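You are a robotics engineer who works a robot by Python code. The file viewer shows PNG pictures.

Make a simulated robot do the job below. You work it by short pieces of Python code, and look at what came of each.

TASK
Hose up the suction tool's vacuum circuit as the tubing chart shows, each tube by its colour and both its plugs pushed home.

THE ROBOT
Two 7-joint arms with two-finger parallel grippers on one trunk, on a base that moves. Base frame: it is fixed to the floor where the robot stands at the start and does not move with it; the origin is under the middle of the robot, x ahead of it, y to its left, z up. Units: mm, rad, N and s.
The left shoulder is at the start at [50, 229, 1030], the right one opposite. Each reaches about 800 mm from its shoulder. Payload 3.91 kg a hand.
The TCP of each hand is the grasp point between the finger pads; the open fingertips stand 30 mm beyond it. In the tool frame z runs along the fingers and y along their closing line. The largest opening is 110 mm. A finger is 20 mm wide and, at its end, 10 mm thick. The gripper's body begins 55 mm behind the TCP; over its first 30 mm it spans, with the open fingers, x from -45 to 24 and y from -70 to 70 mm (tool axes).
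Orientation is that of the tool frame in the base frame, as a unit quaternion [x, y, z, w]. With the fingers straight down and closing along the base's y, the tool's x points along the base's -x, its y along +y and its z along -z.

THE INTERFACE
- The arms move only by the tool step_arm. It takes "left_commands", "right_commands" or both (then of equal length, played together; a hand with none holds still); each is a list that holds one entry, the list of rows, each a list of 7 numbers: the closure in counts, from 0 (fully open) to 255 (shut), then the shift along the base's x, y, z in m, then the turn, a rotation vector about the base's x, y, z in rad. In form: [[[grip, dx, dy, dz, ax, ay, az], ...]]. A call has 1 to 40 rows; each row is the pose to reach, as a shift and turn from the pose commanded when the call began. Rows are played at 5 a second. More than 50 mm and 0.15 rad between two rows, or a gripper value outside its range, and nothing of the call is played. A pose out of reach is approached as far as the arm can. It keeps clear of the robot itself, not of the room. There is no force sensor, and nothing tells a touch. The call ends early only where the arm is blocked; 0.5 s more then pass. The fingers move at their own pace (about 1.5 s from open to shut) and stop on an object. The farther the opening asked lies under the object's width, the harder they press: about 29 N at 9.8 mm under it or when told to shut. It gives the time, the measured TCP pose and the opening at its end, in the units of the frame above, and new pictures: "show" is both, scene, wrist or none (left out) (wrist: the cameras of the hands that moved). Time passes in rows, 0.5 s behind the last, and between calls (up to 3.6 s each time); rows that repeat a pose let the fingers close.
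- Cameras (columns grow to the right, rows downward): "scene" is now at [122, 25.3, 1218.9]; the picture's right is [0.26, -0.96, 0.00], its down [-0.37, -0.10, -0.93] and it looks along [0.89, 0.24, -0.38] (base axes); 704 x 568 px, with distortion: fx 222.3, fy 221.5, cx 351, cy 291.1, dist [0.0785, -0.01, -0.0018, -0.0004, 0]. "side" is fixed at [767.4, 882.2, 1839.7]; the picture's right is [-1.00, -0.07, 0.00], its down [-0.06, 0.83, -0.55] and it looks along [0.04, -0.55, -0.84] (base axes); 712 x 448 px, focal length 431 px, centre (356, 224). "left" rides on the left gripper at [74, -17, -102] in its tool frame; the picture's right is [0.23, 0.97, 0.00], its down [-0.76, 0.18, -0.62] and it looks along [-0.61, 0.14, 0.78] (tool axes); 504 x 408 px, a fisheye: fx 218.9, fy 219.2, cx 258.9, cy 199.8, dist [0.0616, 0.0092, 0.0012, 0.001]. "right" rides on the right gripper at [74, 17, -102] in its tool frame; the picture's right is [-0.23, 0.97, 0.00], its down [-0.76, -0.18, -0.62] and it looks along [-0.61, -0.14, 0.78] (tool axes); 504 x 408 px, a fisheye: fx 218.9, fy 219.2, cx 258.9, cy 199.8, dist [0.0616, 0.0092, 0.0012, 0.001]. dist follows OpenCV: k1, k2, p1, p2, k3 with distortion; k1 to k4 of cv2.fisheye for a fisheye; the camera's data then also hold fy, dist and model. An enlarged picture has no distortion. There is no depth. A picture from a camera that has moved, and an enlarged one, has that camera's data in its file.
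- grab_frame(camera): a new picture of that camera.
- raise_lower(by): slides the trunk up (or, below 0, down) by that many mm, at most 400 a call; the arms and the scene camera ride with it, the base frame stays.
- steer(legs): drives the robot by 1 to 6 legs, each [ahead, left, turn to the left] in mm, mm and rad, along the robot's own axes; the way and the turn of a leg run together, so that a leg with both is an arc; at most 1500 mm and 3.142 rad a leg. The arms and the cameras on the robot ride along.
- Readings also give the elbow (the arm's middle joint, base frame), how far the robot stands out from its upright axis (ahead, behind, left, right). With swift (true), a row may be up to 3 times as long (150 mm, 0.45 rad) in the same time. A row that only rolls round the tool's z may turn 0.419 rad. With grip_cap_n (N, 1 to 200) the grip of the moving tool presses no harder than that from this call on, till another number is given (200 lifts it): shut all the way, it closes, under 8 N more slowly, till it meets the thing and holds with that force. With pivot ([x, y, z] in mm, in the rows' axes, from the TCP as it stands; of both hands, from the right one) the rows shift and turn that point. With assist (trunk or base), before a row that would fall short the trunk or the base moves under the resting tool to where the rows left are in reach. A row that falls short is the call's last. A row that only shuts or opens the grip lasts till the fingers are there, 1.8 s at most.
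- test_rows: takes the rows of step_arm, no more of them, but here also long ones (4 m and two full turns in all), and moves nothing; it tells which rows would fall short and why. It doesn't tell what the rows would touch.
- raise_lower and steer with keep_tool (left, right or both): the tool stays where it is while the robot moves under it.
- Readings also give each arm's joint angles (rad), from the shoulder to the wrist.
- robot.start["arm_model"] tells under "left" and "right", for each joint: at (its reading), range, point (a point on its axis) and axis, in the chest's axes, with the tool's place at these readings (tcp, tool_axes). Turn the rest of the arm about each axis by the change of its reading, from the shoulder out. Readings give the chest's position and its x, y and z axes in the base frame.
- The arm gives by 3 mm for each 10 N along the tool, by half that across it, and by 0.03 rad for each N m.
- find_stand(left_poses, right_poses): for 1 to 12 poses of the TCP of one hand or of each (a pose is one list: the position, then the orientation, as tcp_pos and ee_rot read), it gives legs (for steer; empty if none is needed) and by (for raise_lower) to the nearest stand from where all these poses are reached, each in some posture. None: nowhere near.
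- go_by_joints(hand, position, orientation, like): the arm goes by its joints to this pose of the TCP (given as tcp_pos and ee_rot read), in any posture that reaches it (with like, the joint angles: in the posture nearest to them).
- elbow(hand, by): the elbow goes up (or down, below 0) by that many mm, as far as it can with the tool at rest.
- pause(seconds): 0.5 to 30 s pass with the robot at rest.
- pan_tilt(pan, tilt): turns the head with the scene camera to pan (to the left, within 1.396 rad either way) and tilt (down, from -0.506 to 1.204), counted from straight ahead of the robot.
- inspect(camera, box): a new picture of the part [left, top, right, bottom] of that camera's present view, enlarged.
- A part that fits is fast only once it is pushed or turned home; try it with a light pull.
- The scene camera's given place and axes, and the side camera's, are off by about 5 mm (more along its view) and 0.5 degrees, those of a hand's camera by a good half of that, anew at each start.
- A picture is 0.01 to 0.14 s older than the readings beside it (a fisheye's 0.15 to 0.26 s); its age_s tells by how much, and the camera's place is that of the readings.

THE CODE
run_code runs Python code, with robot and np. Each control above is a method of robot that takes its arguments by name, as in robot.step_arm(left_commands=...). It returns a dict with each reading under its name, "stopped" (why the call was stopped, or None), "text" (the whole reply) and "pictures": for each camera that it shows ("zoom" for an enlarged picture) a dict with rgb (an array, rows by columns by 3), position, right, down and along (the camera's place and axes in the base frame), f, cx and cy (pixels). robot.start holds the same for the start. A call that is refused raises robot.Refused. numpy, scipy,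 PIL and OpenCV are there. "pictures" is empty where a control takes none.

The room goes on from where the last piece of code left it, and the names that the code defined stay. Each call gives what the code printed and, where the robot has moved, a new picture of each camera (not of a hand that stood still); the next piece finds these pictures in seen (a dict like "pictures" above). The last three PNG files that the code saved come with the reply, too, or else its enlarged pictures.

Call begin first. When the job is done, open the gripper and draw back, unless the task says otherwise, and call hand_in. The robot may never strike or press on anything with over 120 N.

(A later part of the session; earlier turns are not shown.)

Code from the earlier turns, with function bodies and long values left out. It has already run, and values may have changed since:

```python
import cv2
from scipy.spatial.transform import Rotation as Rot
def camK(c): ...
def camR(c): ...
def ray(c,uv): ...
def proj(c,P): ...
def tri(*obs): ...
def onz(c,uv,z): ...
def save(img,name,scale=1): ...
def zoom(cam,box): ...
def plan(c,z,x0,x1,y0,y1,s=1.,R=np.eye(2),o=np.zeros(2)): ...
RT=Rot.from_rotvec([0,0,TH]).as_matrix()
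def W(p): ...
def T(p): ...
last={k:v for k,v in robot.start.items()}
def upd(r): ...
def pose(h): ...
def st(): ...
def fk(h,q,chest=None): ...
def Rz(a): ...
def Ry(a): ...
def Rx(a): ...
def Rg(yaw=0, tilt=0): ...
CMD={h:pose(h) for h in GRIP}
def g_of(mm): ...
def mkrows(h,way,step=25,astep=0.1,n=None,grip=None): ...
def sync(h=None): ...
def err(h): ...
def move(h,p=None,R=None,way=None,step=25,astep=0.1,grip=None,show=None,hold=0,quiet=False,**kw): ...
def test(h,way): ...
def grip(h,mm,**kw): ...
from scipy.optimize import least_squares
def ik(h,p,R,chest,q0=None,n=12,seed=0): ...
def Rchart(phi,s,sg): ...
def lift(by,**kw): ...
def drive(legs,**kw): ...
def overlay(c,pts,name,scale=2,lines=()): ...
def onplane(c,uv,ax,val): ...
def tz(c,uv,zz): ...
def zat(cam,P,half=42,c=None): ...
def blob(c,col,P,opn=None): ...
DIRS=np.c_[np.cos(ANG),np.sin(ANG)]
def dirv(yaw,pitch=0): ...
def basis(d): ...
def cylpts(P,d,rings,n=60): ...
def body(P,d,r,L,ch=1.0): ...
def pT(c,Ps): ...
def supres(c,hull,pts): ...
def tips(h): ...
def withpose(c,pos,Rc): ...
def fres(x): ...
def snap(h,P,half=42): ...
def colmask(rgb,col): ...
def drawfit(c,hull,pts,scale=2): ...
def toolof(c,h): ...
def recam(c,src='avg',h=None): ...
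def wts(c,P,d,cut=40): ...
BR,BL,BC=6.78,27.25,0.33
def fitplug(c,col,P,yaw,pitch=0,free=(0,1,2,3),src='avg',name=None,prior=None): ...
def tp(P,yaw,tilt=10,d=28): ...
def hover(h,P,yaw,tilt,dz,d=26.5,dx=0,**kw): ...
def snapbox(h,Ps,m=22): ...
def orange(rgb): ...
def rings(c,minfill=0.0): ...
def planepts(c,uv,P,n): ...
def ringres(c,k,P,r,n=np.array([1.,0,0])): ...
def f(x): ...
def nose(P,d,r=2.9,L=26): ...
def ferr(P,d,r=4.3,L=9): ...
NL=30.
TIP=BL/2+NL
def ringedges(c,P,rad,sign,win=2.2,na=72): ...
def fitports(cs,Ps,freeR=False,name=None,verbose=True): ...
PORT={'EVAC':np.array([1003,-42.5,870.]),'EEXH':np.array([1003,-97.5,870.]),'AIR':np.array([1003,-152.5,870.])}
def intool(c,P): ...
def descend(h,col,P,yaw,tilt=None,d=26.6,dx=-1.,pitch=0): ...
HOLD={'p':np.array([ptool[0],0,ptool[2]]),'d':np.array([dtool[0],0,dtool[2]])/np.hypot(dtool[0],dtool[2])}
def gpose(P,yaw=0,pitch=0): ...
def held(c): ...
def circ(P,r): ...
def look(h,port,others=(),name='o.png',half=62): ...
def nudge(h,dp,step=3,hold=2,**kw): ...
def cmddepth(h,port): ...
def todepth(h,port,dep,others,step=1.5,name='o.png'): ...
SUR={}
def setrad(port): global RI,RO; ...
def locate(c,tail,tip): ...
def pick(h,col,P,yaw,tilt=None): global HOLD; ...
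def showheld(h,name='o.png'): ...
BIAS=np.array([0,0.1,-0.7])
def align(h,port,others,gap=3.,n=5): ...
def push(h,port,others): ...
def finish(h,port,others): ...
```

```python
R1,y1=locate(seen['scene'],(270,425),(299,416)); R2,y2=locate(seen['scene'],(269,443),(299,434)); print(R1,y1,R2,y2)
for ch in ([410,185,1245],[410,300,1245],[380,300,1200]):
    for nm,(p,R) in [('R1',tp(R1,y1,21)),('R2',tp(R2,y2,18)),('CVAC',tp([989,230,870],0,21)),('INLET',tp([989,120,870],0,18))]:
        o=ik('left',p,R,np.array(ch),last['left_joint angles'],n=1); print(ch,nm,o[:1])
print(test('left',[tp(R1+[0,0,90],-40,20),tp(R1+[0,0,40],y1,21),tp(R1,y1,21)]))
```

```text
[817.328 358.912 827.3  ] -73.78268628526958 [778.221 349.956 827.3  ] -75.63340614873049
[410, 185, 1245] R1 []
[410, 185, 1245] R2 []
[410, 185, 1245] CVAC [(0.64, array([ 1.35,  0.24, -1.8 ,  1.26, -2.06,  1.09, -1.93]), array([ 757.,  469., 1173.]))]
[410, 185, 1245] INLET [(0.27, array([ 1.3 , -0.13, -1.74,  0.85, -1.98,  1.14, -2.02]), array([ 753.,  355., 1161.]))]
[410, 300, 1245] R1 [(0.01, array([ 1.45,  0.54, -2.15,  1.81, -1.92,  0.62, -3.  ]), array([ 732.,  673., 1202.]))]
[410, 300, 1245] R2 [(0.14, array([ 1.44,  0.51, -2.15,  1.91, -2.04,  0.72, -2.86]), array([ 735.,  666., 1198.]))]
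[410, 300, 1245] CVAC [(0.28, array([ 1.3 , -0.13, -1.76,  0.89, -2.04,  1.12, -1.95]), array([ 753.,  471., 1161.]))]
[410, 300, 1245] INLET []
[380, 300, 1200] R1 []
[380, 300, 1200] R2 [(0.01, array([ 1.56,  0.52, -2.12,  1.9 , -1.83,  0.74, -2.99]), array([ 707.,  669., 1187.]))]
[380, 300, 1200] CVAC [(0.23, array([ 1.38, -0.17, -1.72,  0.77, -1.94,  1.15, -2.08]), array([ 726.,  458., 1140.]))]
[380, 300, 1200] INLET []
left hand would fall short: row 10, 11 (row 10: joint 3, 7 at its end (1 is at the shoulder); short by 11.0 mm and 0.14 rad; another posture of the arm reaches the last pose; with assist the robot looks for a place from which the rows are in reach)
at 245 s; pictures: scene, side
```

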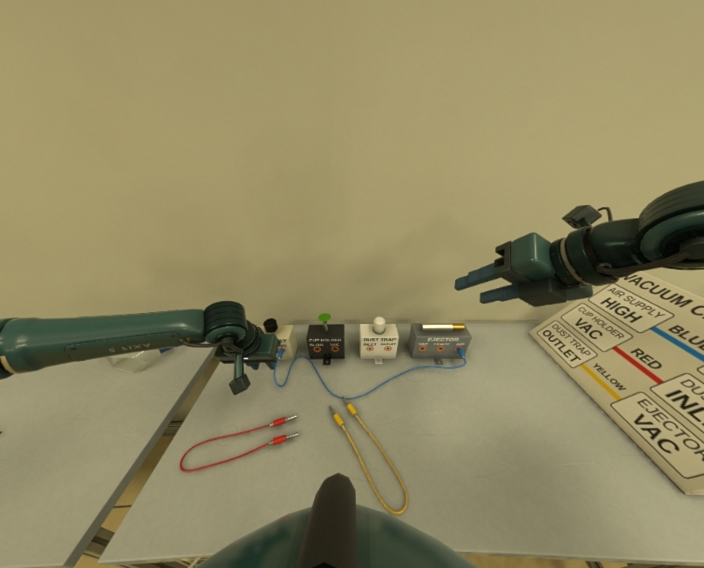

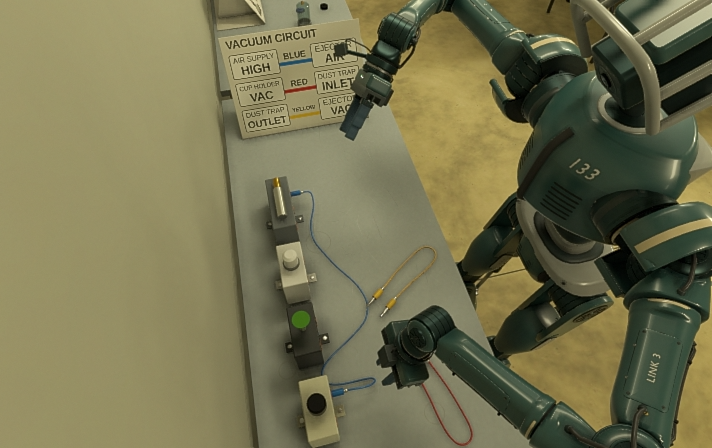

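```python
move('left',[800,400,1090],Rg(-20,20),step=25)
ch=T(last['chest position']); q=np.array(last['left_joint angles']); qf=q+[0,0,0,0,np.pi,-2*q[5],np.pi]
for nm,(p,R) in [('here',CMD['left']),('R1',tp(R1,y1,21)),('R2',tp(R2,y2,18)),('CVAC',tp([989,230,870],0,21)),('INLET',tp([989,120,870],0,18))]:
    print(nm,ik('left',p,R,ch,qf,n=1))
def byjoints(h,p,R,like):
    r=upd(robot.go_by_joints(hand=h,position=[float(x) for x in W(p)],orientation=[float(x) for x in Rot.from_matrix(RT@R).as_quat()],like=[float(x) for x in like])); CMD[h]=(np.array(p,float),R); print(err(h)); return r
byjoints('left',*CMD['left'],qf); st()
print(test('left',[tp(R1+[0,0,90],-60,20),tp(R1+[0,0,40],y1,21),tp(R1,y1,21),tp([900,230,880],0,21),tp([989,230,870],0,21)]))
```

```text
left at [ 800.7  396.8 1089.6] err [ 0.7 -3.2 -0.4] [-0.004  0.003  0.004] gap 29.3 q [ 1.72  1.16 -1.66  2.32 -1.76  1.32 -2.29]
here [(0.19, array([ 1.57,  1.16, -1.49,  2.32,  1.37, -1.39,  0.83]), array([ 601.,  689., 1250.]))]
R1 [(0.67, array([ 0.74,  0.93, -1.25,  1.84,  1.18, -1.02, -0.46]), array([ 600.,  650., 1106.]))]
R2 [(0.54, array([ 0.78,  0.96, -1.37,  1.97,  1.09, -1.04, -0.33]), array([ 599.,  655., 1115.]))]
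CVAC [(0.65, array([ 1.13,  0.25, -1.45,  1.26,  0.84, -1.25,  1.08]), array([ 737.,  470., 1121.]))]
INLET [(0.28, array([ 1.17, -0.12, -1.48,  0.84,  0.91, -1.24,  1.05]), array([ 742.,  355., 1133.]))]
(array([-0.772,  0.187, -0.5  ]), array([ 0.001,  0.001, -0.001]))
left [ 799.2  400.2 1089.5] z [ 0.32  -0.116 -0.94 ] y [0.343 0.939 0.001] gap 29.3 q [ 1.58  1.17 -1.52  2.33  1.36 -1.38  0.83] elb [ 601.  688. 1253.]
right [ 847.8  -48.6 1200. ] z [ 0.57   0.416 -0.709] y [ 0.007 -0.865 -0.502] gap 49.7 q [ 1.99  1.35 -1.71  2.23 -1.55  0.97  1.1 ] elb [ 539. -347. 1281.]
chest [ 410.3  183.8 1250.3] hd 0.3074 out [465.0, 295.0, 565.0, 591.0] t 251.5
every row is in reach
at 252 s; pictures: scene, left, side
```

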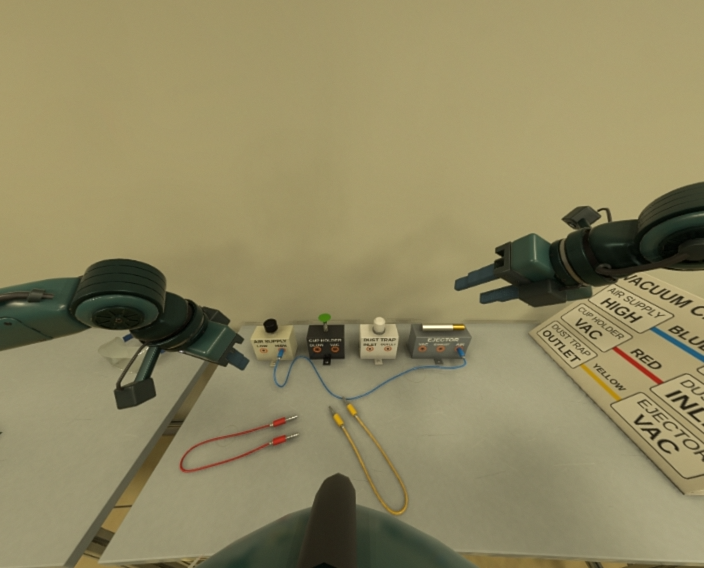

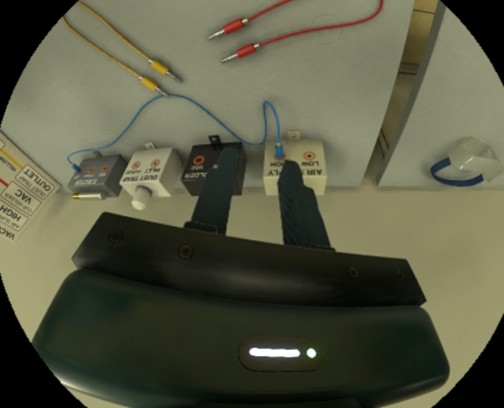

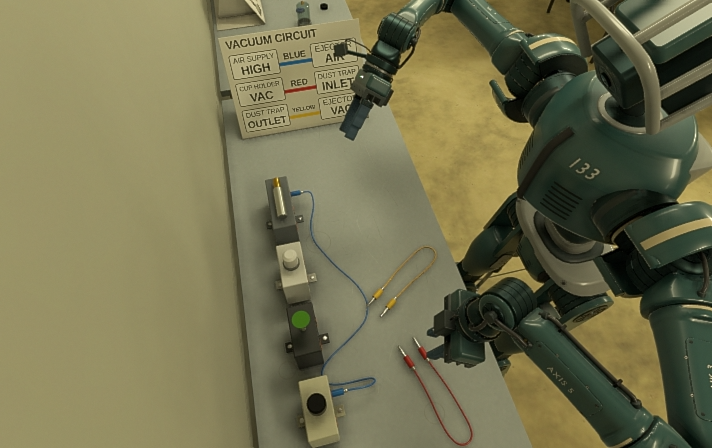

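```python
move('left',way=[tp(R1+[0,0,120],-55,20),tp(R1+[0,0,60],y1,21)],grip=g_of(29))
hover('left',R1,y1,21,28,step=15)
c=snap('left',R1,55); R1,y1,_=fitplug(c,'red',R1,y1,name='o.png')
```

```text
left at [814.3 368.3 913.1] err [-0.2 -0.2 -0.3] [ 0.001  0.001 -0.004] gap 29.3 q [ 1.33  1.01 -1.81  1.98  1.39 -0.87 -0.32]
left at [813.4 367.9 878.9] err [-1.3 -0.2 -1.1] [-0.001  0.    -0.003] gap 29.3 q [ 1.26  0.97 -1.83  1.91  1.34 -0.81 -0.32]
red P [813.  357.9 827.3] yaw/pitch [-72.4   0. ] res 0.067 in tool [10.5 -3.6 51.5]
at 255 s; pictures: scene, left, side, o.png
```

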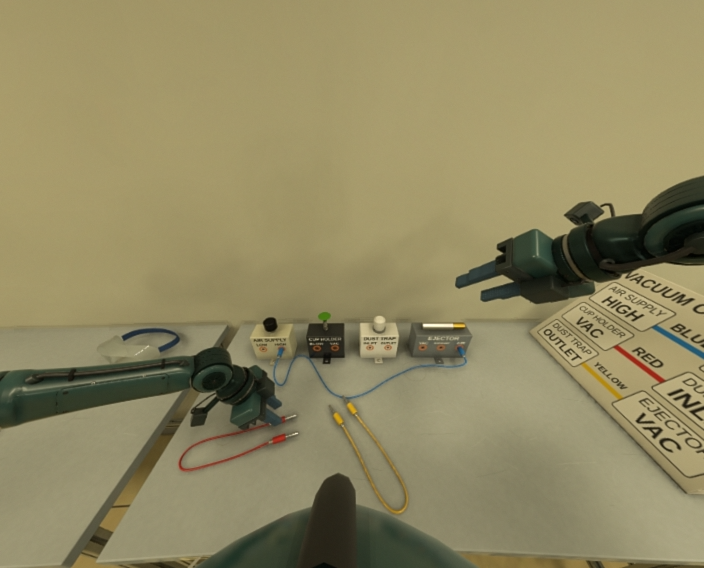

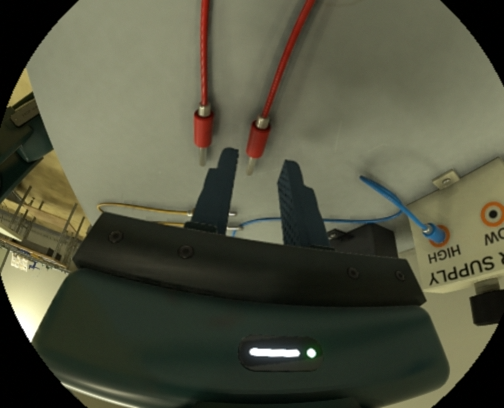

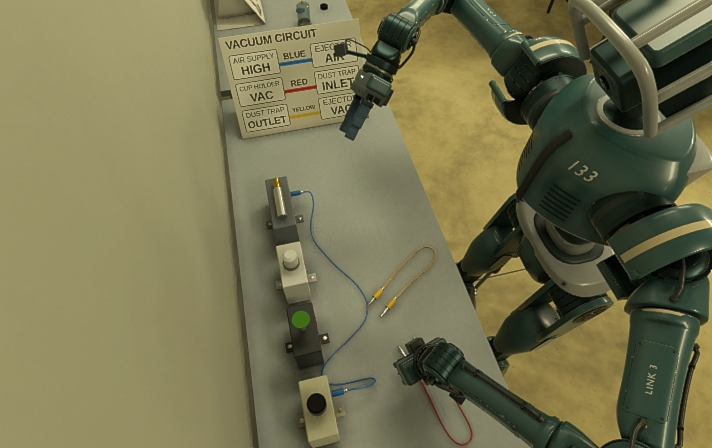

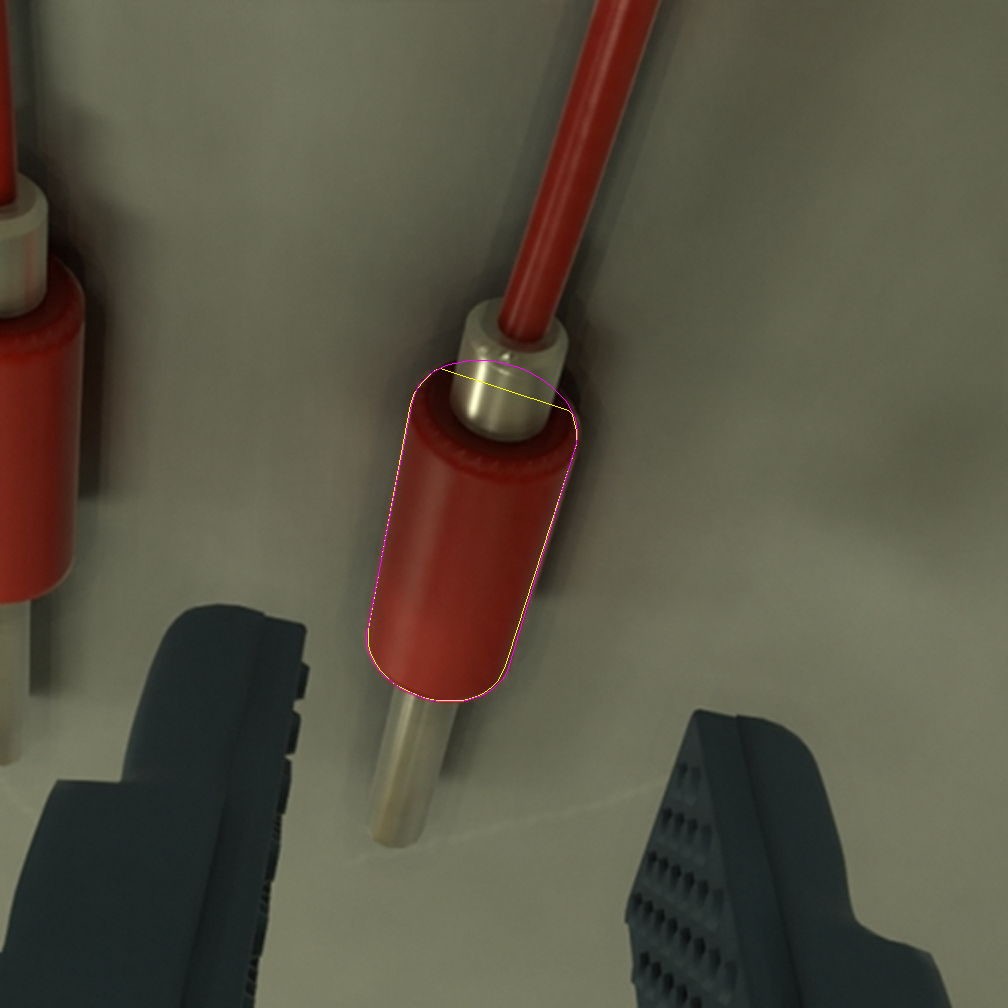

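```python
def orange(rgb):
    f=cv2.GaussianBlur(rgb.astype(np.float32),(0,0),0.7); r,g,b=f[...,0],f[...,1],f[...,2]
    o=(r-g)/(r+g+b+20)
    bad=((o>0.12)&((g-b)<0.28*(r-g)))|((g-b)/(r+g+b+20)>0.27)&(o<0.12)   # red sleeve / yellow sleeve
    bad=cv2.morphologyEx(bad.astype(np.uint8),cv2.MORPH_OPEN,np.ones((5,5),np.uint8))
    o[cv2.dilate(bad,np.ones((5,5),np.uint8))>0]=-0.2
    return o
setrad('CVAC'); fitports(SUR['CVAC'],[PORT['CVAC'],PORT['BLOW']]); setrad('INLET'); fitports(SUR['OUTLET'],[PORT['OUTLET'],PORT['INLET']])
R1,y1=pick('left','red',R1,y1,20.5)
way=[gpose(R1+[0,0,30],y1),gpose([850,290,875],-45),gpose([895,240,875],-10),gpose(PORT['CVAC']-[TIP+20,0,0],0)]
print(test('left',way)); move('left',way=way,step=15,hold=2)
c=showheld('left')
```

```text
ports offset [ 0.13  0.24 -0.14] r [11.89  7.33] n [72, 72, 72, 72] mad 0.085
ports offset [ 0.   -0.13 -0.11] r [11.5   7.74] n [72, 72, 72, 72] mad 0.052
red P [814.  357.1 826.9] yaw/pitch [-72.2   0. ] res 0.086 in tool [ 1.7  1.3 32.5]
red P [812.9 356.9 827. ] yaw/pitch [-72.3   0. ] res 0.091 in tool [-1.  -1.2 29.9]
red P [813.3 357.1 827.4] yaw/pitch [-72.4   0. ] res 0.09 in tool [-0.7 -0.7 27.5]
red P [813.4 357.  827.4] yaw/pitch [-72.3   0. ] res 0.083 in tool [-0.8 -0.6 27.6]
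left at [808.4 367.5 851.6] err [-1.   0.5  0.2] [ 0.001 -0.001 -0.003] gap 12.6 q [ 1.21  0.94 -1.86  1.87  1.26 -0.75 -0.27]
{'p': array([-0.771, -0.25 , 27.57 ]), 'd': array([-0.936,  0.   ,  0.352])}
every row is in reach
left at [927.4 229.2 894.6] err [-1.5 -0.7 -0.9] [-0.002 -0.004 -0.004] gap 12.6 q [ 1.18  0.34 -1.6   1.5   0.85 -1.27  1.28]
at 266 s; pictures: scene, left, side, o.png
```

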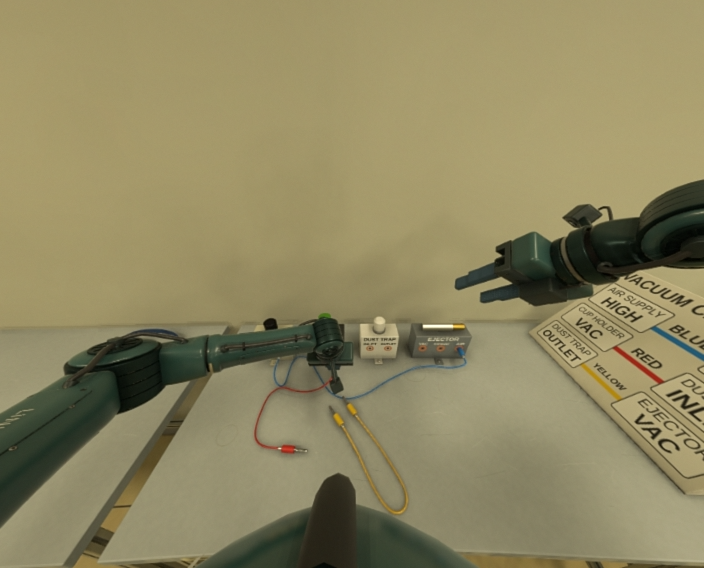

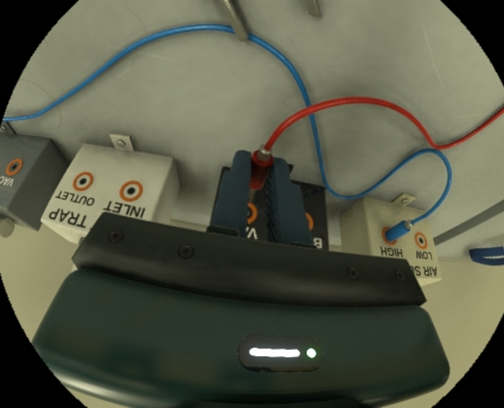

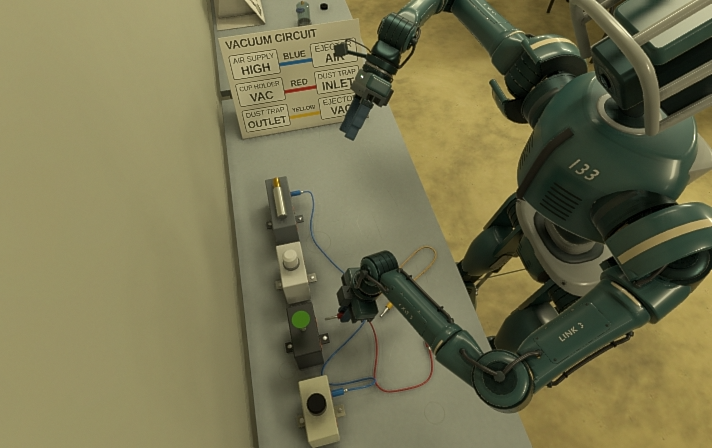

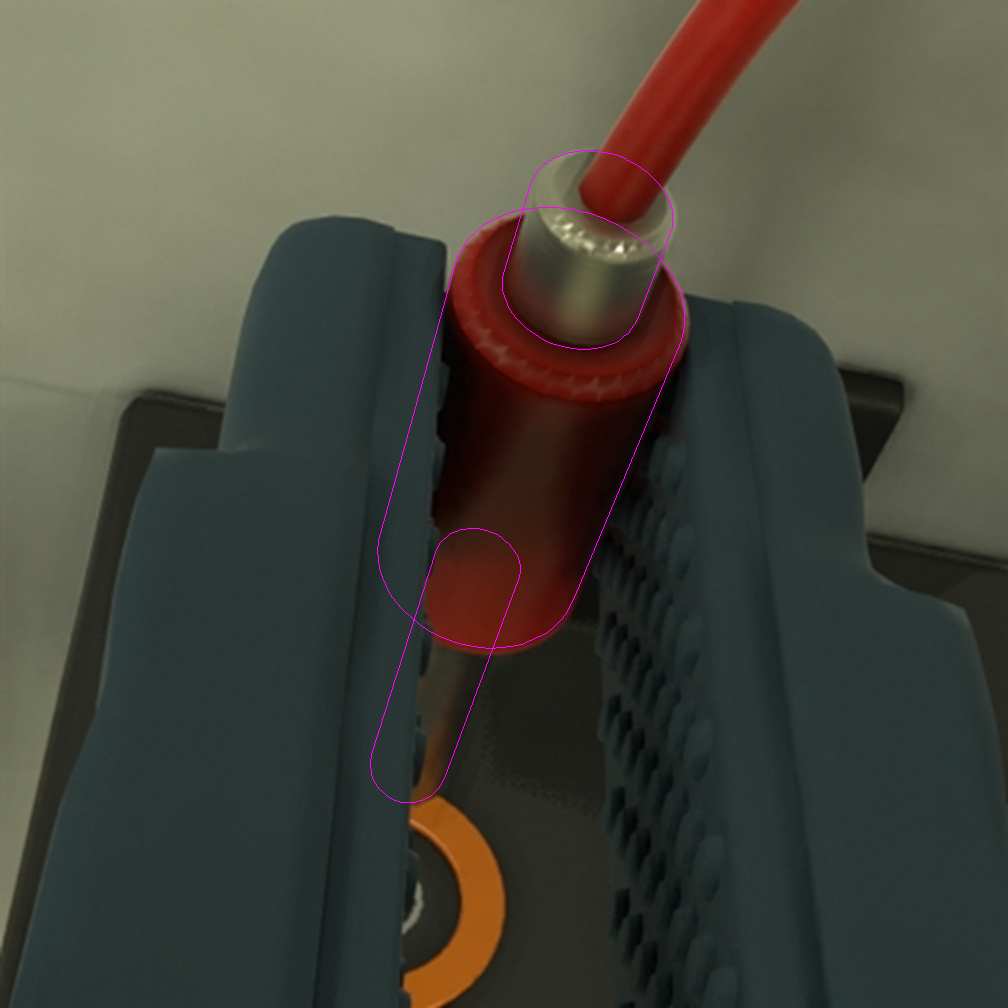

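```python
HOLD['p']+=[-0.27,0.05,-0.22]; BIAS=np.array([0,0.05,-0.35])
e=align('left','CVAC',['BLOW'])
```

```text
ports offset [-0.6  -0.22 -1.13] r [11.89  7.33] n [27, 24, 21, 22] mad 0.073
port - tip [19.85  0.65 -0.81] plug dir yaw/pitch [-0.07  0.15]
ports offset [ 0.25 -0.79 -0.54] r [11.89  7.33] n [27, 19, 21, 32, 34, 33] mad 0.106
port - tip [ 7.94 -0.76 -0.87] plug dir yaw/pitch [-0.15  0.18]
ports offset [ 0.25 -0.72  0.21] r [11.89  7.33] n [30, 22, 24, 43, 41, 44] mad 0.094
port - tip [ 2.53  0.15 -0.36] plug dir yaw/pitch [-0.07  0.23]
at 268 s; pictures: scene, left, side, o.png, s.png
```

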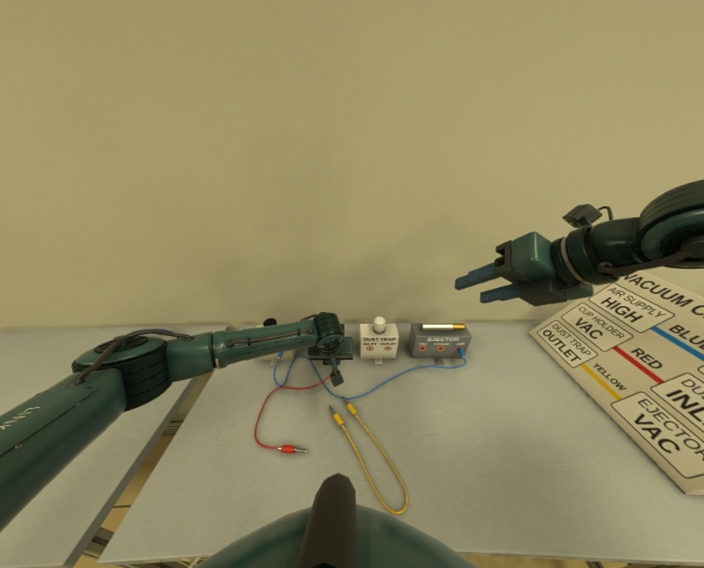

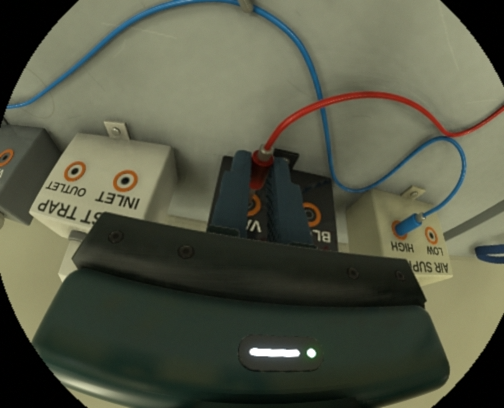

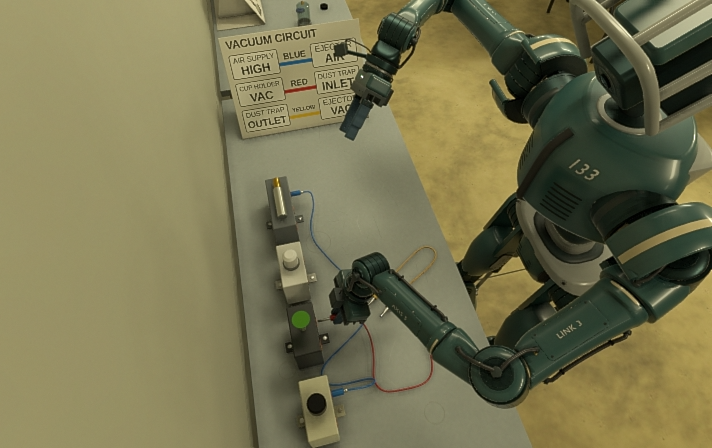

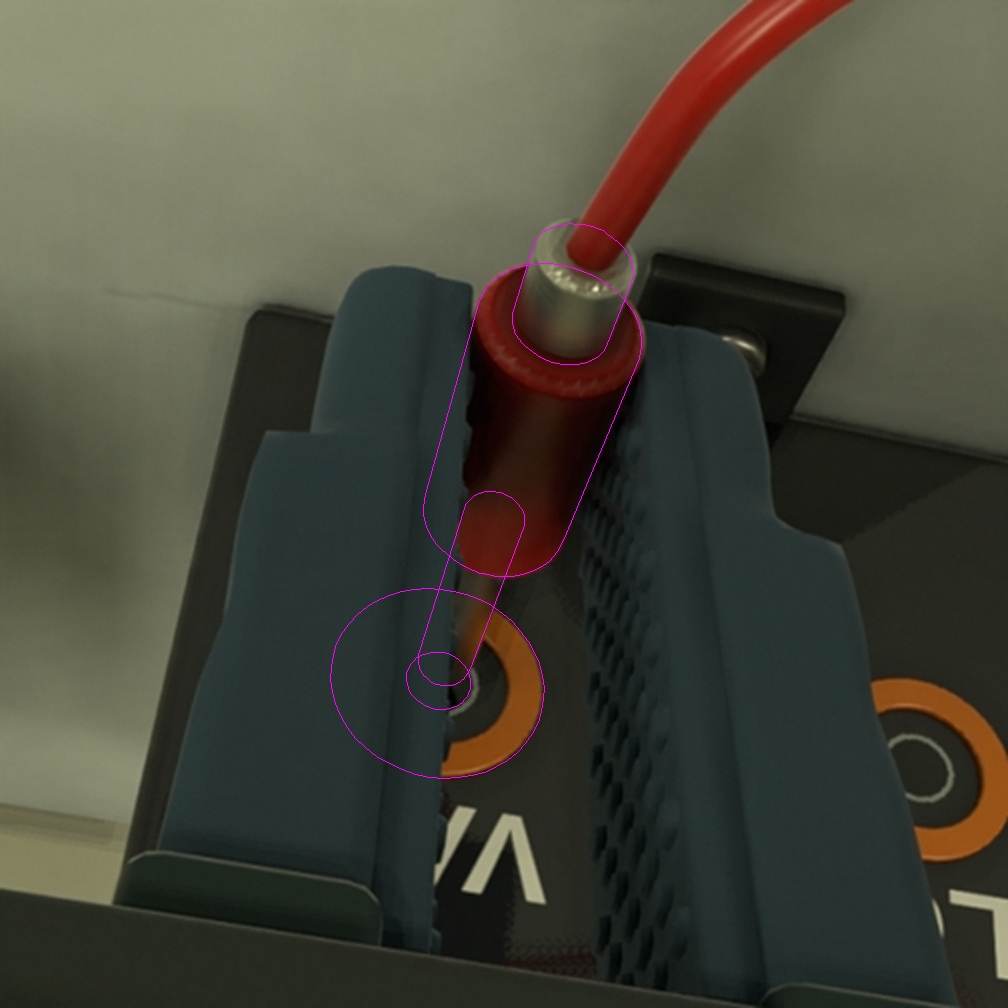

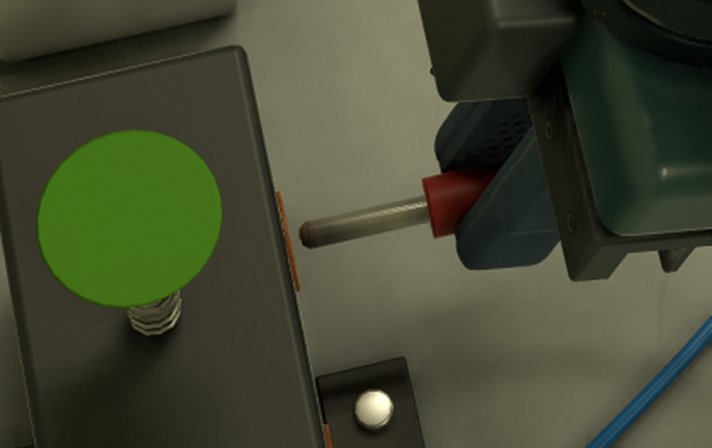

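```python
print(push('left','CVAC',['BLOW']))
```

```text
ports offset [ 0.7  -0.11  0.21] r [11.89  7.33] n [27, 25, 24, 42, 46, 56] mad 0.09
port - tip [-3.05  0.35 -0.22] plug dir yaw/pitch [-0.12  0.37]
   commanded depth 3.0 seen 3.1
ports offset [-0.35 -0.78 -0.65] r [11.89  7.33] n [23, 26, 23, 46, 52, 72] mad 0.095
port - tip [-9.08  0.13 -0.38] plug dir yaw/pitch [0.01 0.2 ]
   commanded depth 9.0 seen 9.1
ports offset [ 0.28 -0.7  -0.48] r [11.89  7.33] n [17, 21, 32, 39, 65, 72] mad 0.098
port - tip [-14.95   0.08  -0.56] plug dir yaw/pitch [0.09 0.09]
   commanded depth 16.0 seen 15.0
ports offset [ 1.17 -0.31 -0.81] r [11.89  7.33] n [12, 21, 30, 26, 72, 72] mad 0.11
port - tip [-18.22   0.21  -0.53] plug dir yaw/pitch [ 0.   -0.38]
   commanded depth 22.0 seen 18.2
ports offset [ 1.48  0.17 -0.59] r [11.89  7.33] n [9, 20, 27, 18, 72, 72] mad 0.106
port - tip [-21.16   0.38  -0.76] plug dir yaw/pitch [ 0.06 -0.3 ]
   commanded depth 26.0 seen 21.2
ports offset [1.64 0.15 0.23] r [11.89  7.33] n [6, 14, 25, 13, 72, 72] mad 0.111
port - tip [-25.03   0.38  -0.52] plug dir yaw/pitch [-0.09 -0.59]
   commanded depth 29.5 seen 25.0
ports offset [ 0.15  0.01 -0.61] r [11.89  7.33] n [17, 72, 72] mad 0.101
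port - tip [-29.04   0.42  -0.49] plug dir yaw/pitch [-0.02 -0.46]
   commanded depth 33.0 seen 29.0
ports offset [ 0.03  0.59 -1.06] r [11.89  7.33] n [6, 12, 72, 72] mad 0.099
port - tip [-29.93   0.23  -0.41] plug dir yaw/pitch [ 0.27 -0.67]
   commanded depth 35.5 seen 29.9
29.932207985523746
at 278 s; pictures: scene, left, side, o.png, s.png
```

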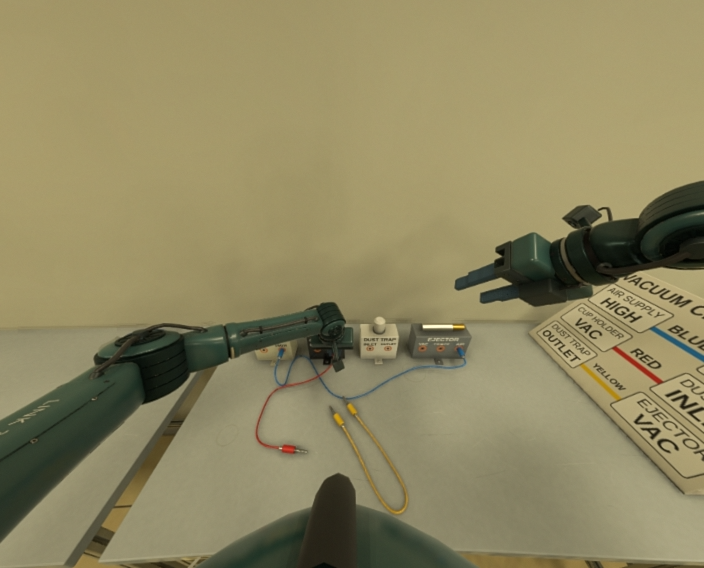

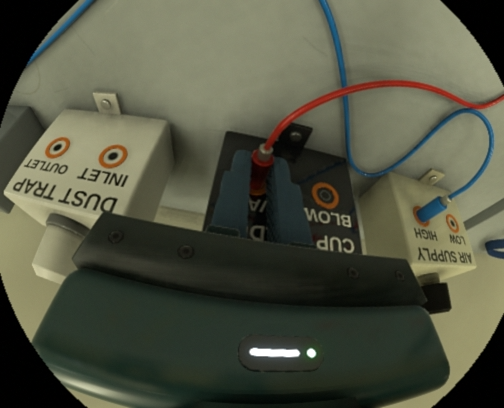

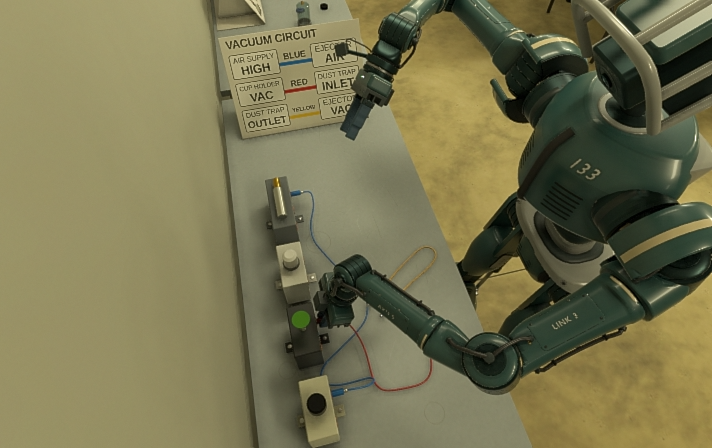

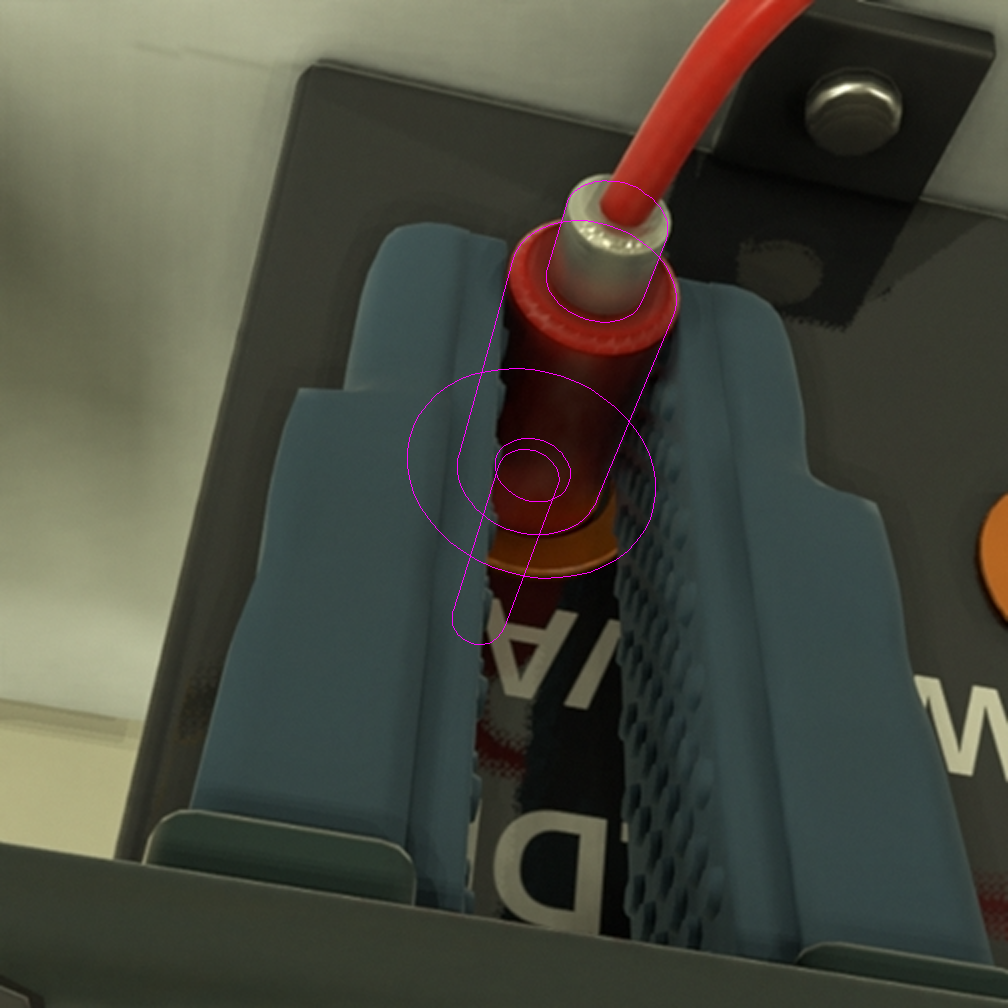

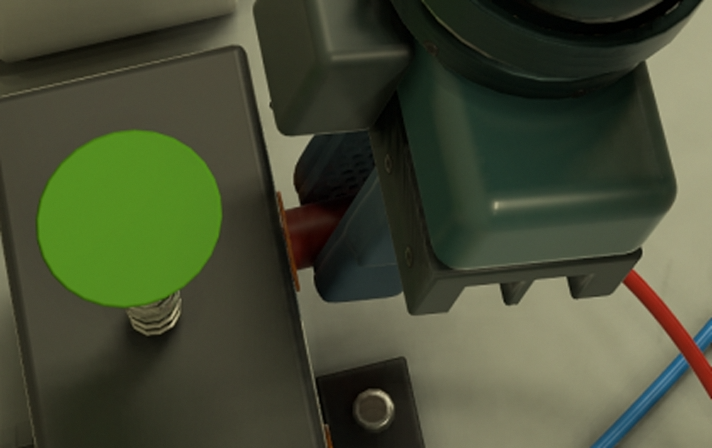

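```python
e=todepth('left','CVAC',37,['BLOW'])
finish('left','CVAC',['BLOW'])
```

```text
ports offset [ 0.11  0.61 -1.15] r [11.89  7.33] n [6, 7, 72, 72] mad 0.117
port - tip [-29.88   0.27  -0.45] plug dir yaw/pitch [ 0.26 -0.73]
   commanded depth 37.0 seen 29.9
ports offset [-0.11 -0.44 -1.22] r [11.89  7.33] n [6, 21, 72, 72] mad 0.092
port - tip [-29.98   0.26  -0.5 ] plug dir yaw/pitch [ 0.04 -0.12]
   commanded depth 30.5 seen 30.0
ports offset [ 0.8   0.39 -1.22] r [11.89  7.33] n [7, 18, 72, 72] mad 0.098
port - tip [-29.64   0.48  -0.76] plug dir yaw/pitch [0.02 0.28]
   commanded depth 27.8 seen 29.6
ports offset [ 0.25  0.23 -1.38] r [11.89  7.33] n [6, 15, 72, 72] mad 0.093
port - tip [-29.47   0.51  -0.7 ] plug dir yaw/pitch [ 0.14 -0.14]
   commanded depth 33.5 seen 29.5
ports offset [ 0.07 -0.53 -0.9 ] r [11.89  7.33] n [6, 21, 72, 72] mad 0.086
port - tip [-29.99   0.28  -0.58] plug dir yaw/pitch [0.09 0.12]
   commanded depth 30.3 seen 30.0
left at [948.2 229.3 949.7] err [-0.9 -0.6 -0. ] [ 0.002 -0.001  0.001] gap 29.6 q [ 1.28  0.34 -1.55  1.5   0.96 -1.34  1.23]
at 288 s; pictures: scene, left, side, o.png, s.png
```

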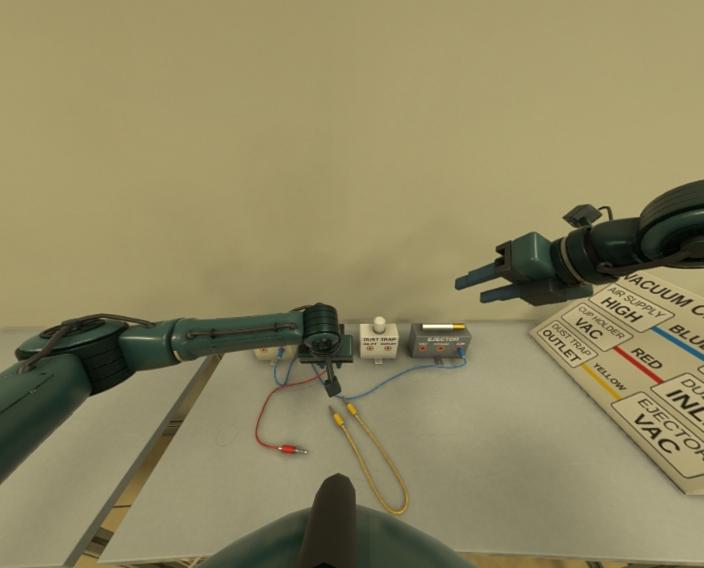

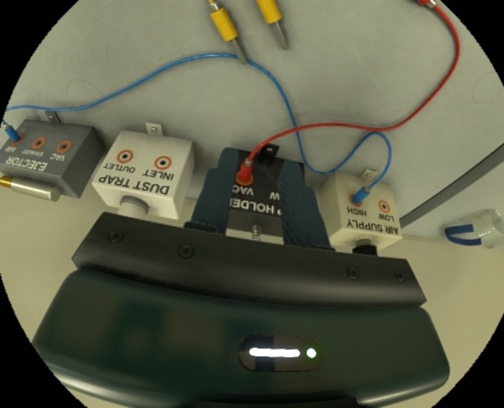

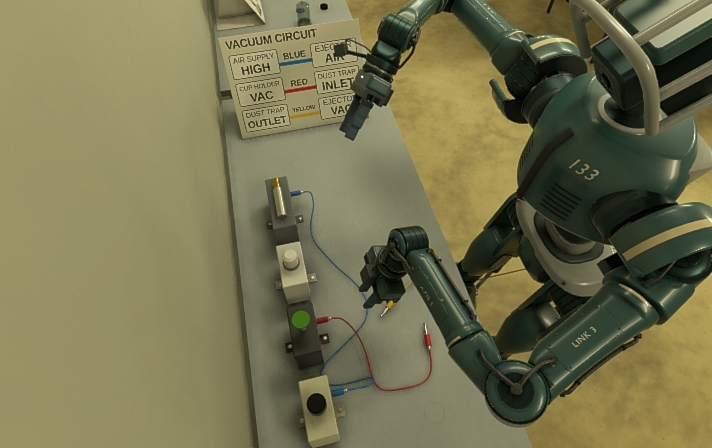

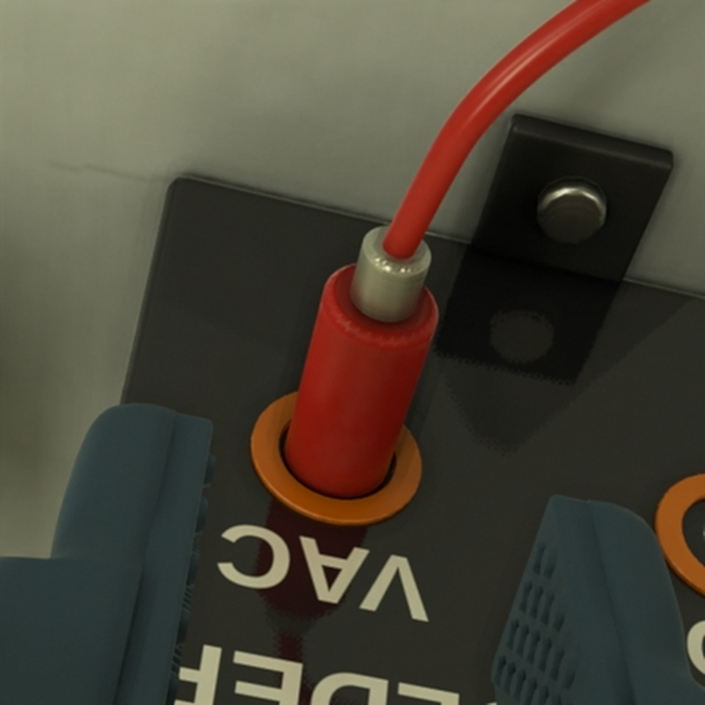

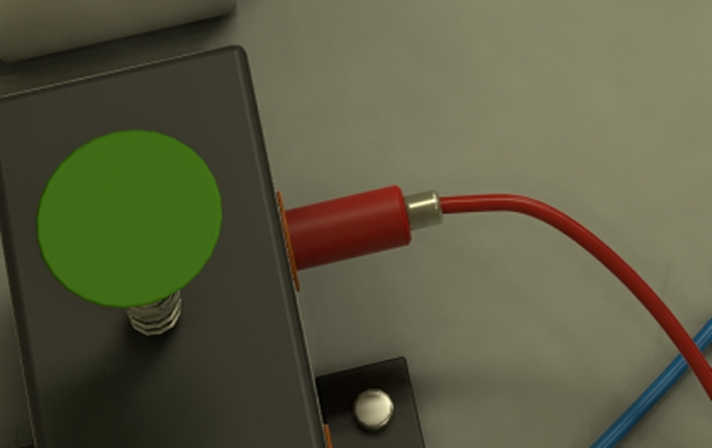

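```python
R2,y2=locate(seen['scene'],(277,448),(308,452)); print(R2,y2)
way=[tp([830,290,950],-50,18),tp(R2+[0,0,60],y2,18)]
print(test('left',way+[tp(R2,y2,18)]))
move('left',way=way,grip=g_of(30))
hover('left',R2,y2,18,28,step=15)
c=snap('left',R2,55); R2,y2,_=fitplug(c,'red',R2,y2)
R2,y2=pick('left','red',R2,y2,18)
move('left',*gpose(R2+[0,0,60],y2),step=12)
c=showheld('left')
```

```text
[758.943 325.561 827.3  ] -97.27332260831366
every row is in reach
left at [761.  335.7 914. ] err [1.  1.6 0.1] [-0.005  0.006 -0.004] gap 29.6 q [ 1.26  0.96 -1.75  2.08  1.38 -1.02 -0.58]
left at [760.1 334.3 880.3] err [ 0.1  0.6 -0.2] [-0.005  0.004 -0.002] gap 29.6 q [ 1.19  0.92 -1.77  2.01  1.32 -0.96 -0.59]
red P [754.2 320.4 825.7] yaw/pitch [-98.3   0. ] res 0.064 in tool [ 3.7 -4.2 57. ]
red P [754.8 321.1 826.5] yaw/pitch [-98.2   0. ] res 0.078 in tool [ 0.9  1.4 32.3]
red P [755.3 320.4 825.8] yaw/pitch [-98.3   0. ] res 0.08 in tool [ 0.1 -0.3 28.7]
red P [754.8 319.7 826.9] yaw/pitch [-98.2   0. ] res 0.088 in tool [ 0.6 -0.6 26.7]
red P [754.3 319.8 825.8] yaw/pitch [-98.3   0. ] res 0.08 in tool [-0.2 -0.4 27.2]
left at [755.  330.3 852.6] err [-1.1 -1.   1.1] [0.001 0.001 0.001] gap 12.5 q [ 1.13  0.88 -1.79  1.96  1.26 -0.92 -0.6 ]
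{'p': array([-0.236, -0.25 , 27.151]), 'd': array([-0.951,  0.   ,  0.31 ])}
left at [755.7 326.6 910.6] err [-0.1 -1.7 -0.9] [ 0.    -0.     0.003] gap 12.5 q [ 1.26  0.93 -1.76  2.09  1.35 -1.02 -0.55]
at 301 s; pictures: scene, left, side, o.png
```

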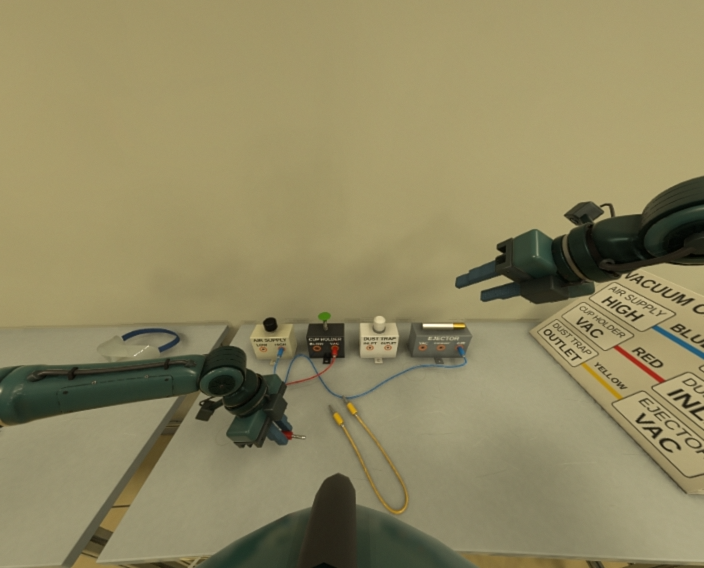

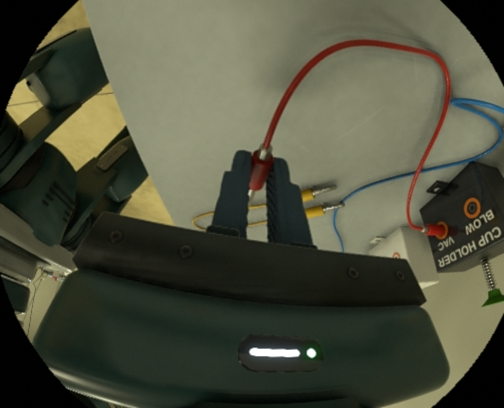

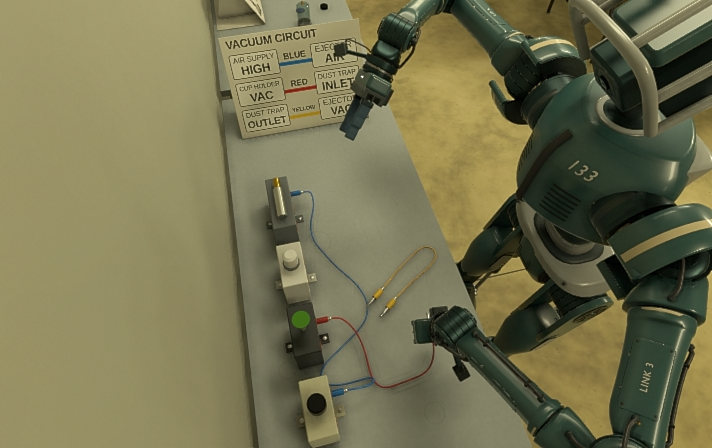

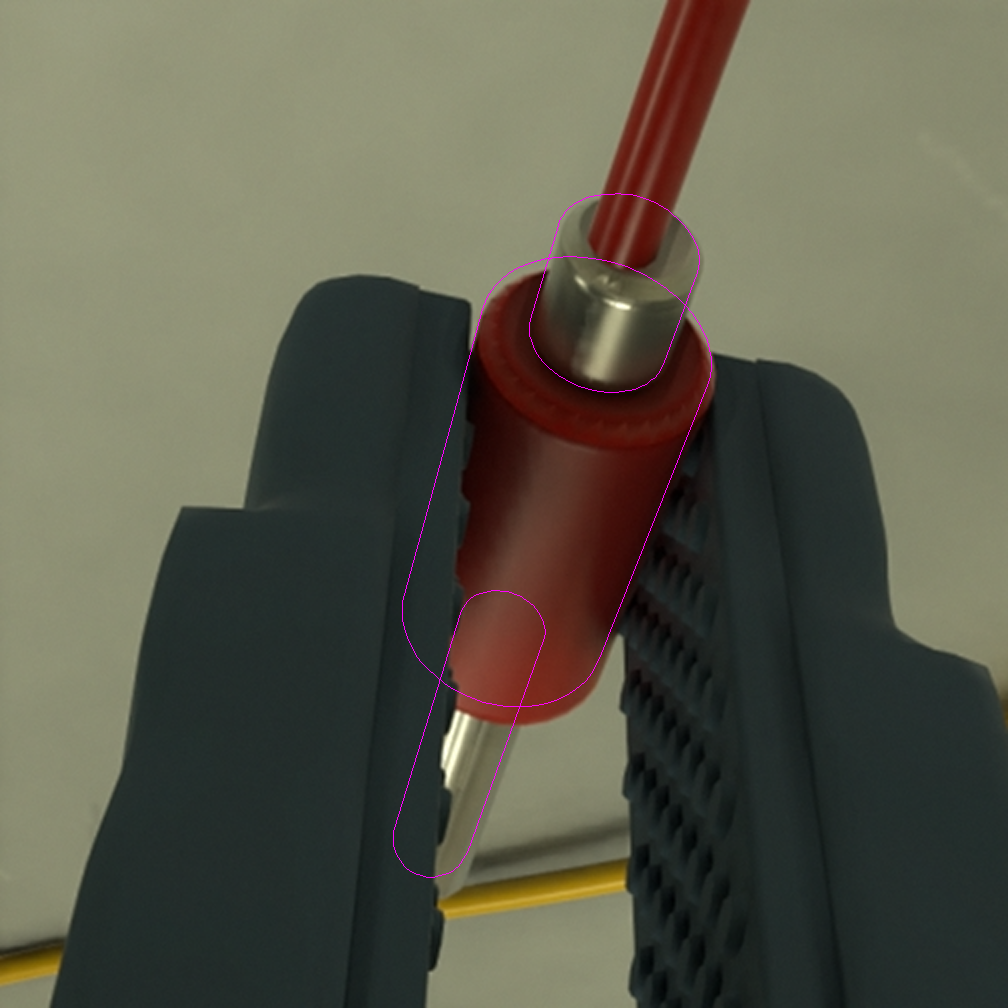

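```python
def refine_hold(c,col,tipuv=None,name='o.png'):
    cc=recam(c); p,R=cc['tool']; P0,d0=held(c)
    m=colmask(cc['rgb'],col); k=int(1.2*cc['f']/140)|1
    m=cv2.morphologyEx(m,cv2.MORPH_OPEN,cv2.getStructuringElement(cv2.MORPH_ELLIPSE,(k,k)))
    reg=np.zeros_like(m); cv2.fillConvexPoly(reg,cv2.convexHull(pT(cc,body(P0,d0,BR+2,BL+5,0.3)).astype(np.int32)),1)
    cv2.fillConvexPoly(reg,cv2.convexHull(pT(cc,cylpts(P0,d0,[(-BL/2-4,3.5),(-BL/2-20,4)])).astype(np.int32)),0)
    ys,xs=np.nonzero(m*reg); hull=cv2.convexHull(np.c_[xs,ys].astype(np.float32)).reshape(-1,2)
    a=pT(cc,[P0,P0-10*d0]); t=a[1]-a[0]; t/=np.linalg.norm(t); rel=np.degrees(np.arctan2(t[0]*DIRS[:,1]-t[1]*DIRS[:,0],DIRS@t))
    w=(((rel>45)&(rel<178))|((rel<-42)&(rel>-80))).astype(float)
    n0=np.cross(HOLD['d'],[0,1,0])
    def mk(x):
        return HOLD['p']+x[0]*n0+x[1]*HOLD['d']+[0,x[2],0], HOLD['d']*np.cos(x[3])+n0*np.sin(x[3])
    def f(x):
        pp,dd=mk(x); r=w*supres(cc,hull,body(p+R@pp,R@dd,BR,BL,BC))/0.1
        ex=[x[0]/1.,x[1]/0.3,x[2]/0.4,x[3]/0.03]
        if tipuv is not None:
            uv=pT(cc,nose(p+R@pp,R@dd,2.9,NL)); ex.append(((uv@-t).max()-np.array(tipuv)@-t)/1.)
        return np.r_[r,ex]
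    s=least_squares(f,np.zeros(4),loss='soft_l1'); pp,dd=mk(s.x); print('up,along,y',s.x[:3].round(2),'pitch',round(np.degrees(s.x[3]),2),'n0',n0.round(2),'res',np.std(s.fun).round(2))
    P,d=p+R@pp,R@dd; save(drawfit(cc,hull,[body(P,d,BR,BL,BC),nose(P,d,2.9,NL),ferr(P,d,4,8)]),name)
    return {'p':pp,'d':dd}
H2=refine_hold(c,'red',name='a.png'); H3=refine_hold(c,'red',tipuv=(437/2,899/2)); print(H2,H3)
```

```text
up,along,y [ 1.47 -0.17  0.04] pitch -0.1 n0 [-0.31  0.   -0.95] res 0.64
up,along,y [ 1.35 -0.05  0.06] pitch 0.26 n0 [-0.31  0.   -0.95] res 0.68
{'p': array([-0.528, -0.213, 25.7  ]), 'd': array([-0.95 ,  0.   ,  0.312])} {'p': array([-0.604, -0.192, 25.855]), 'd': array([-0.952,  0.   ,  0.306])}
at 301 s; pictures: a.png, o.png
```

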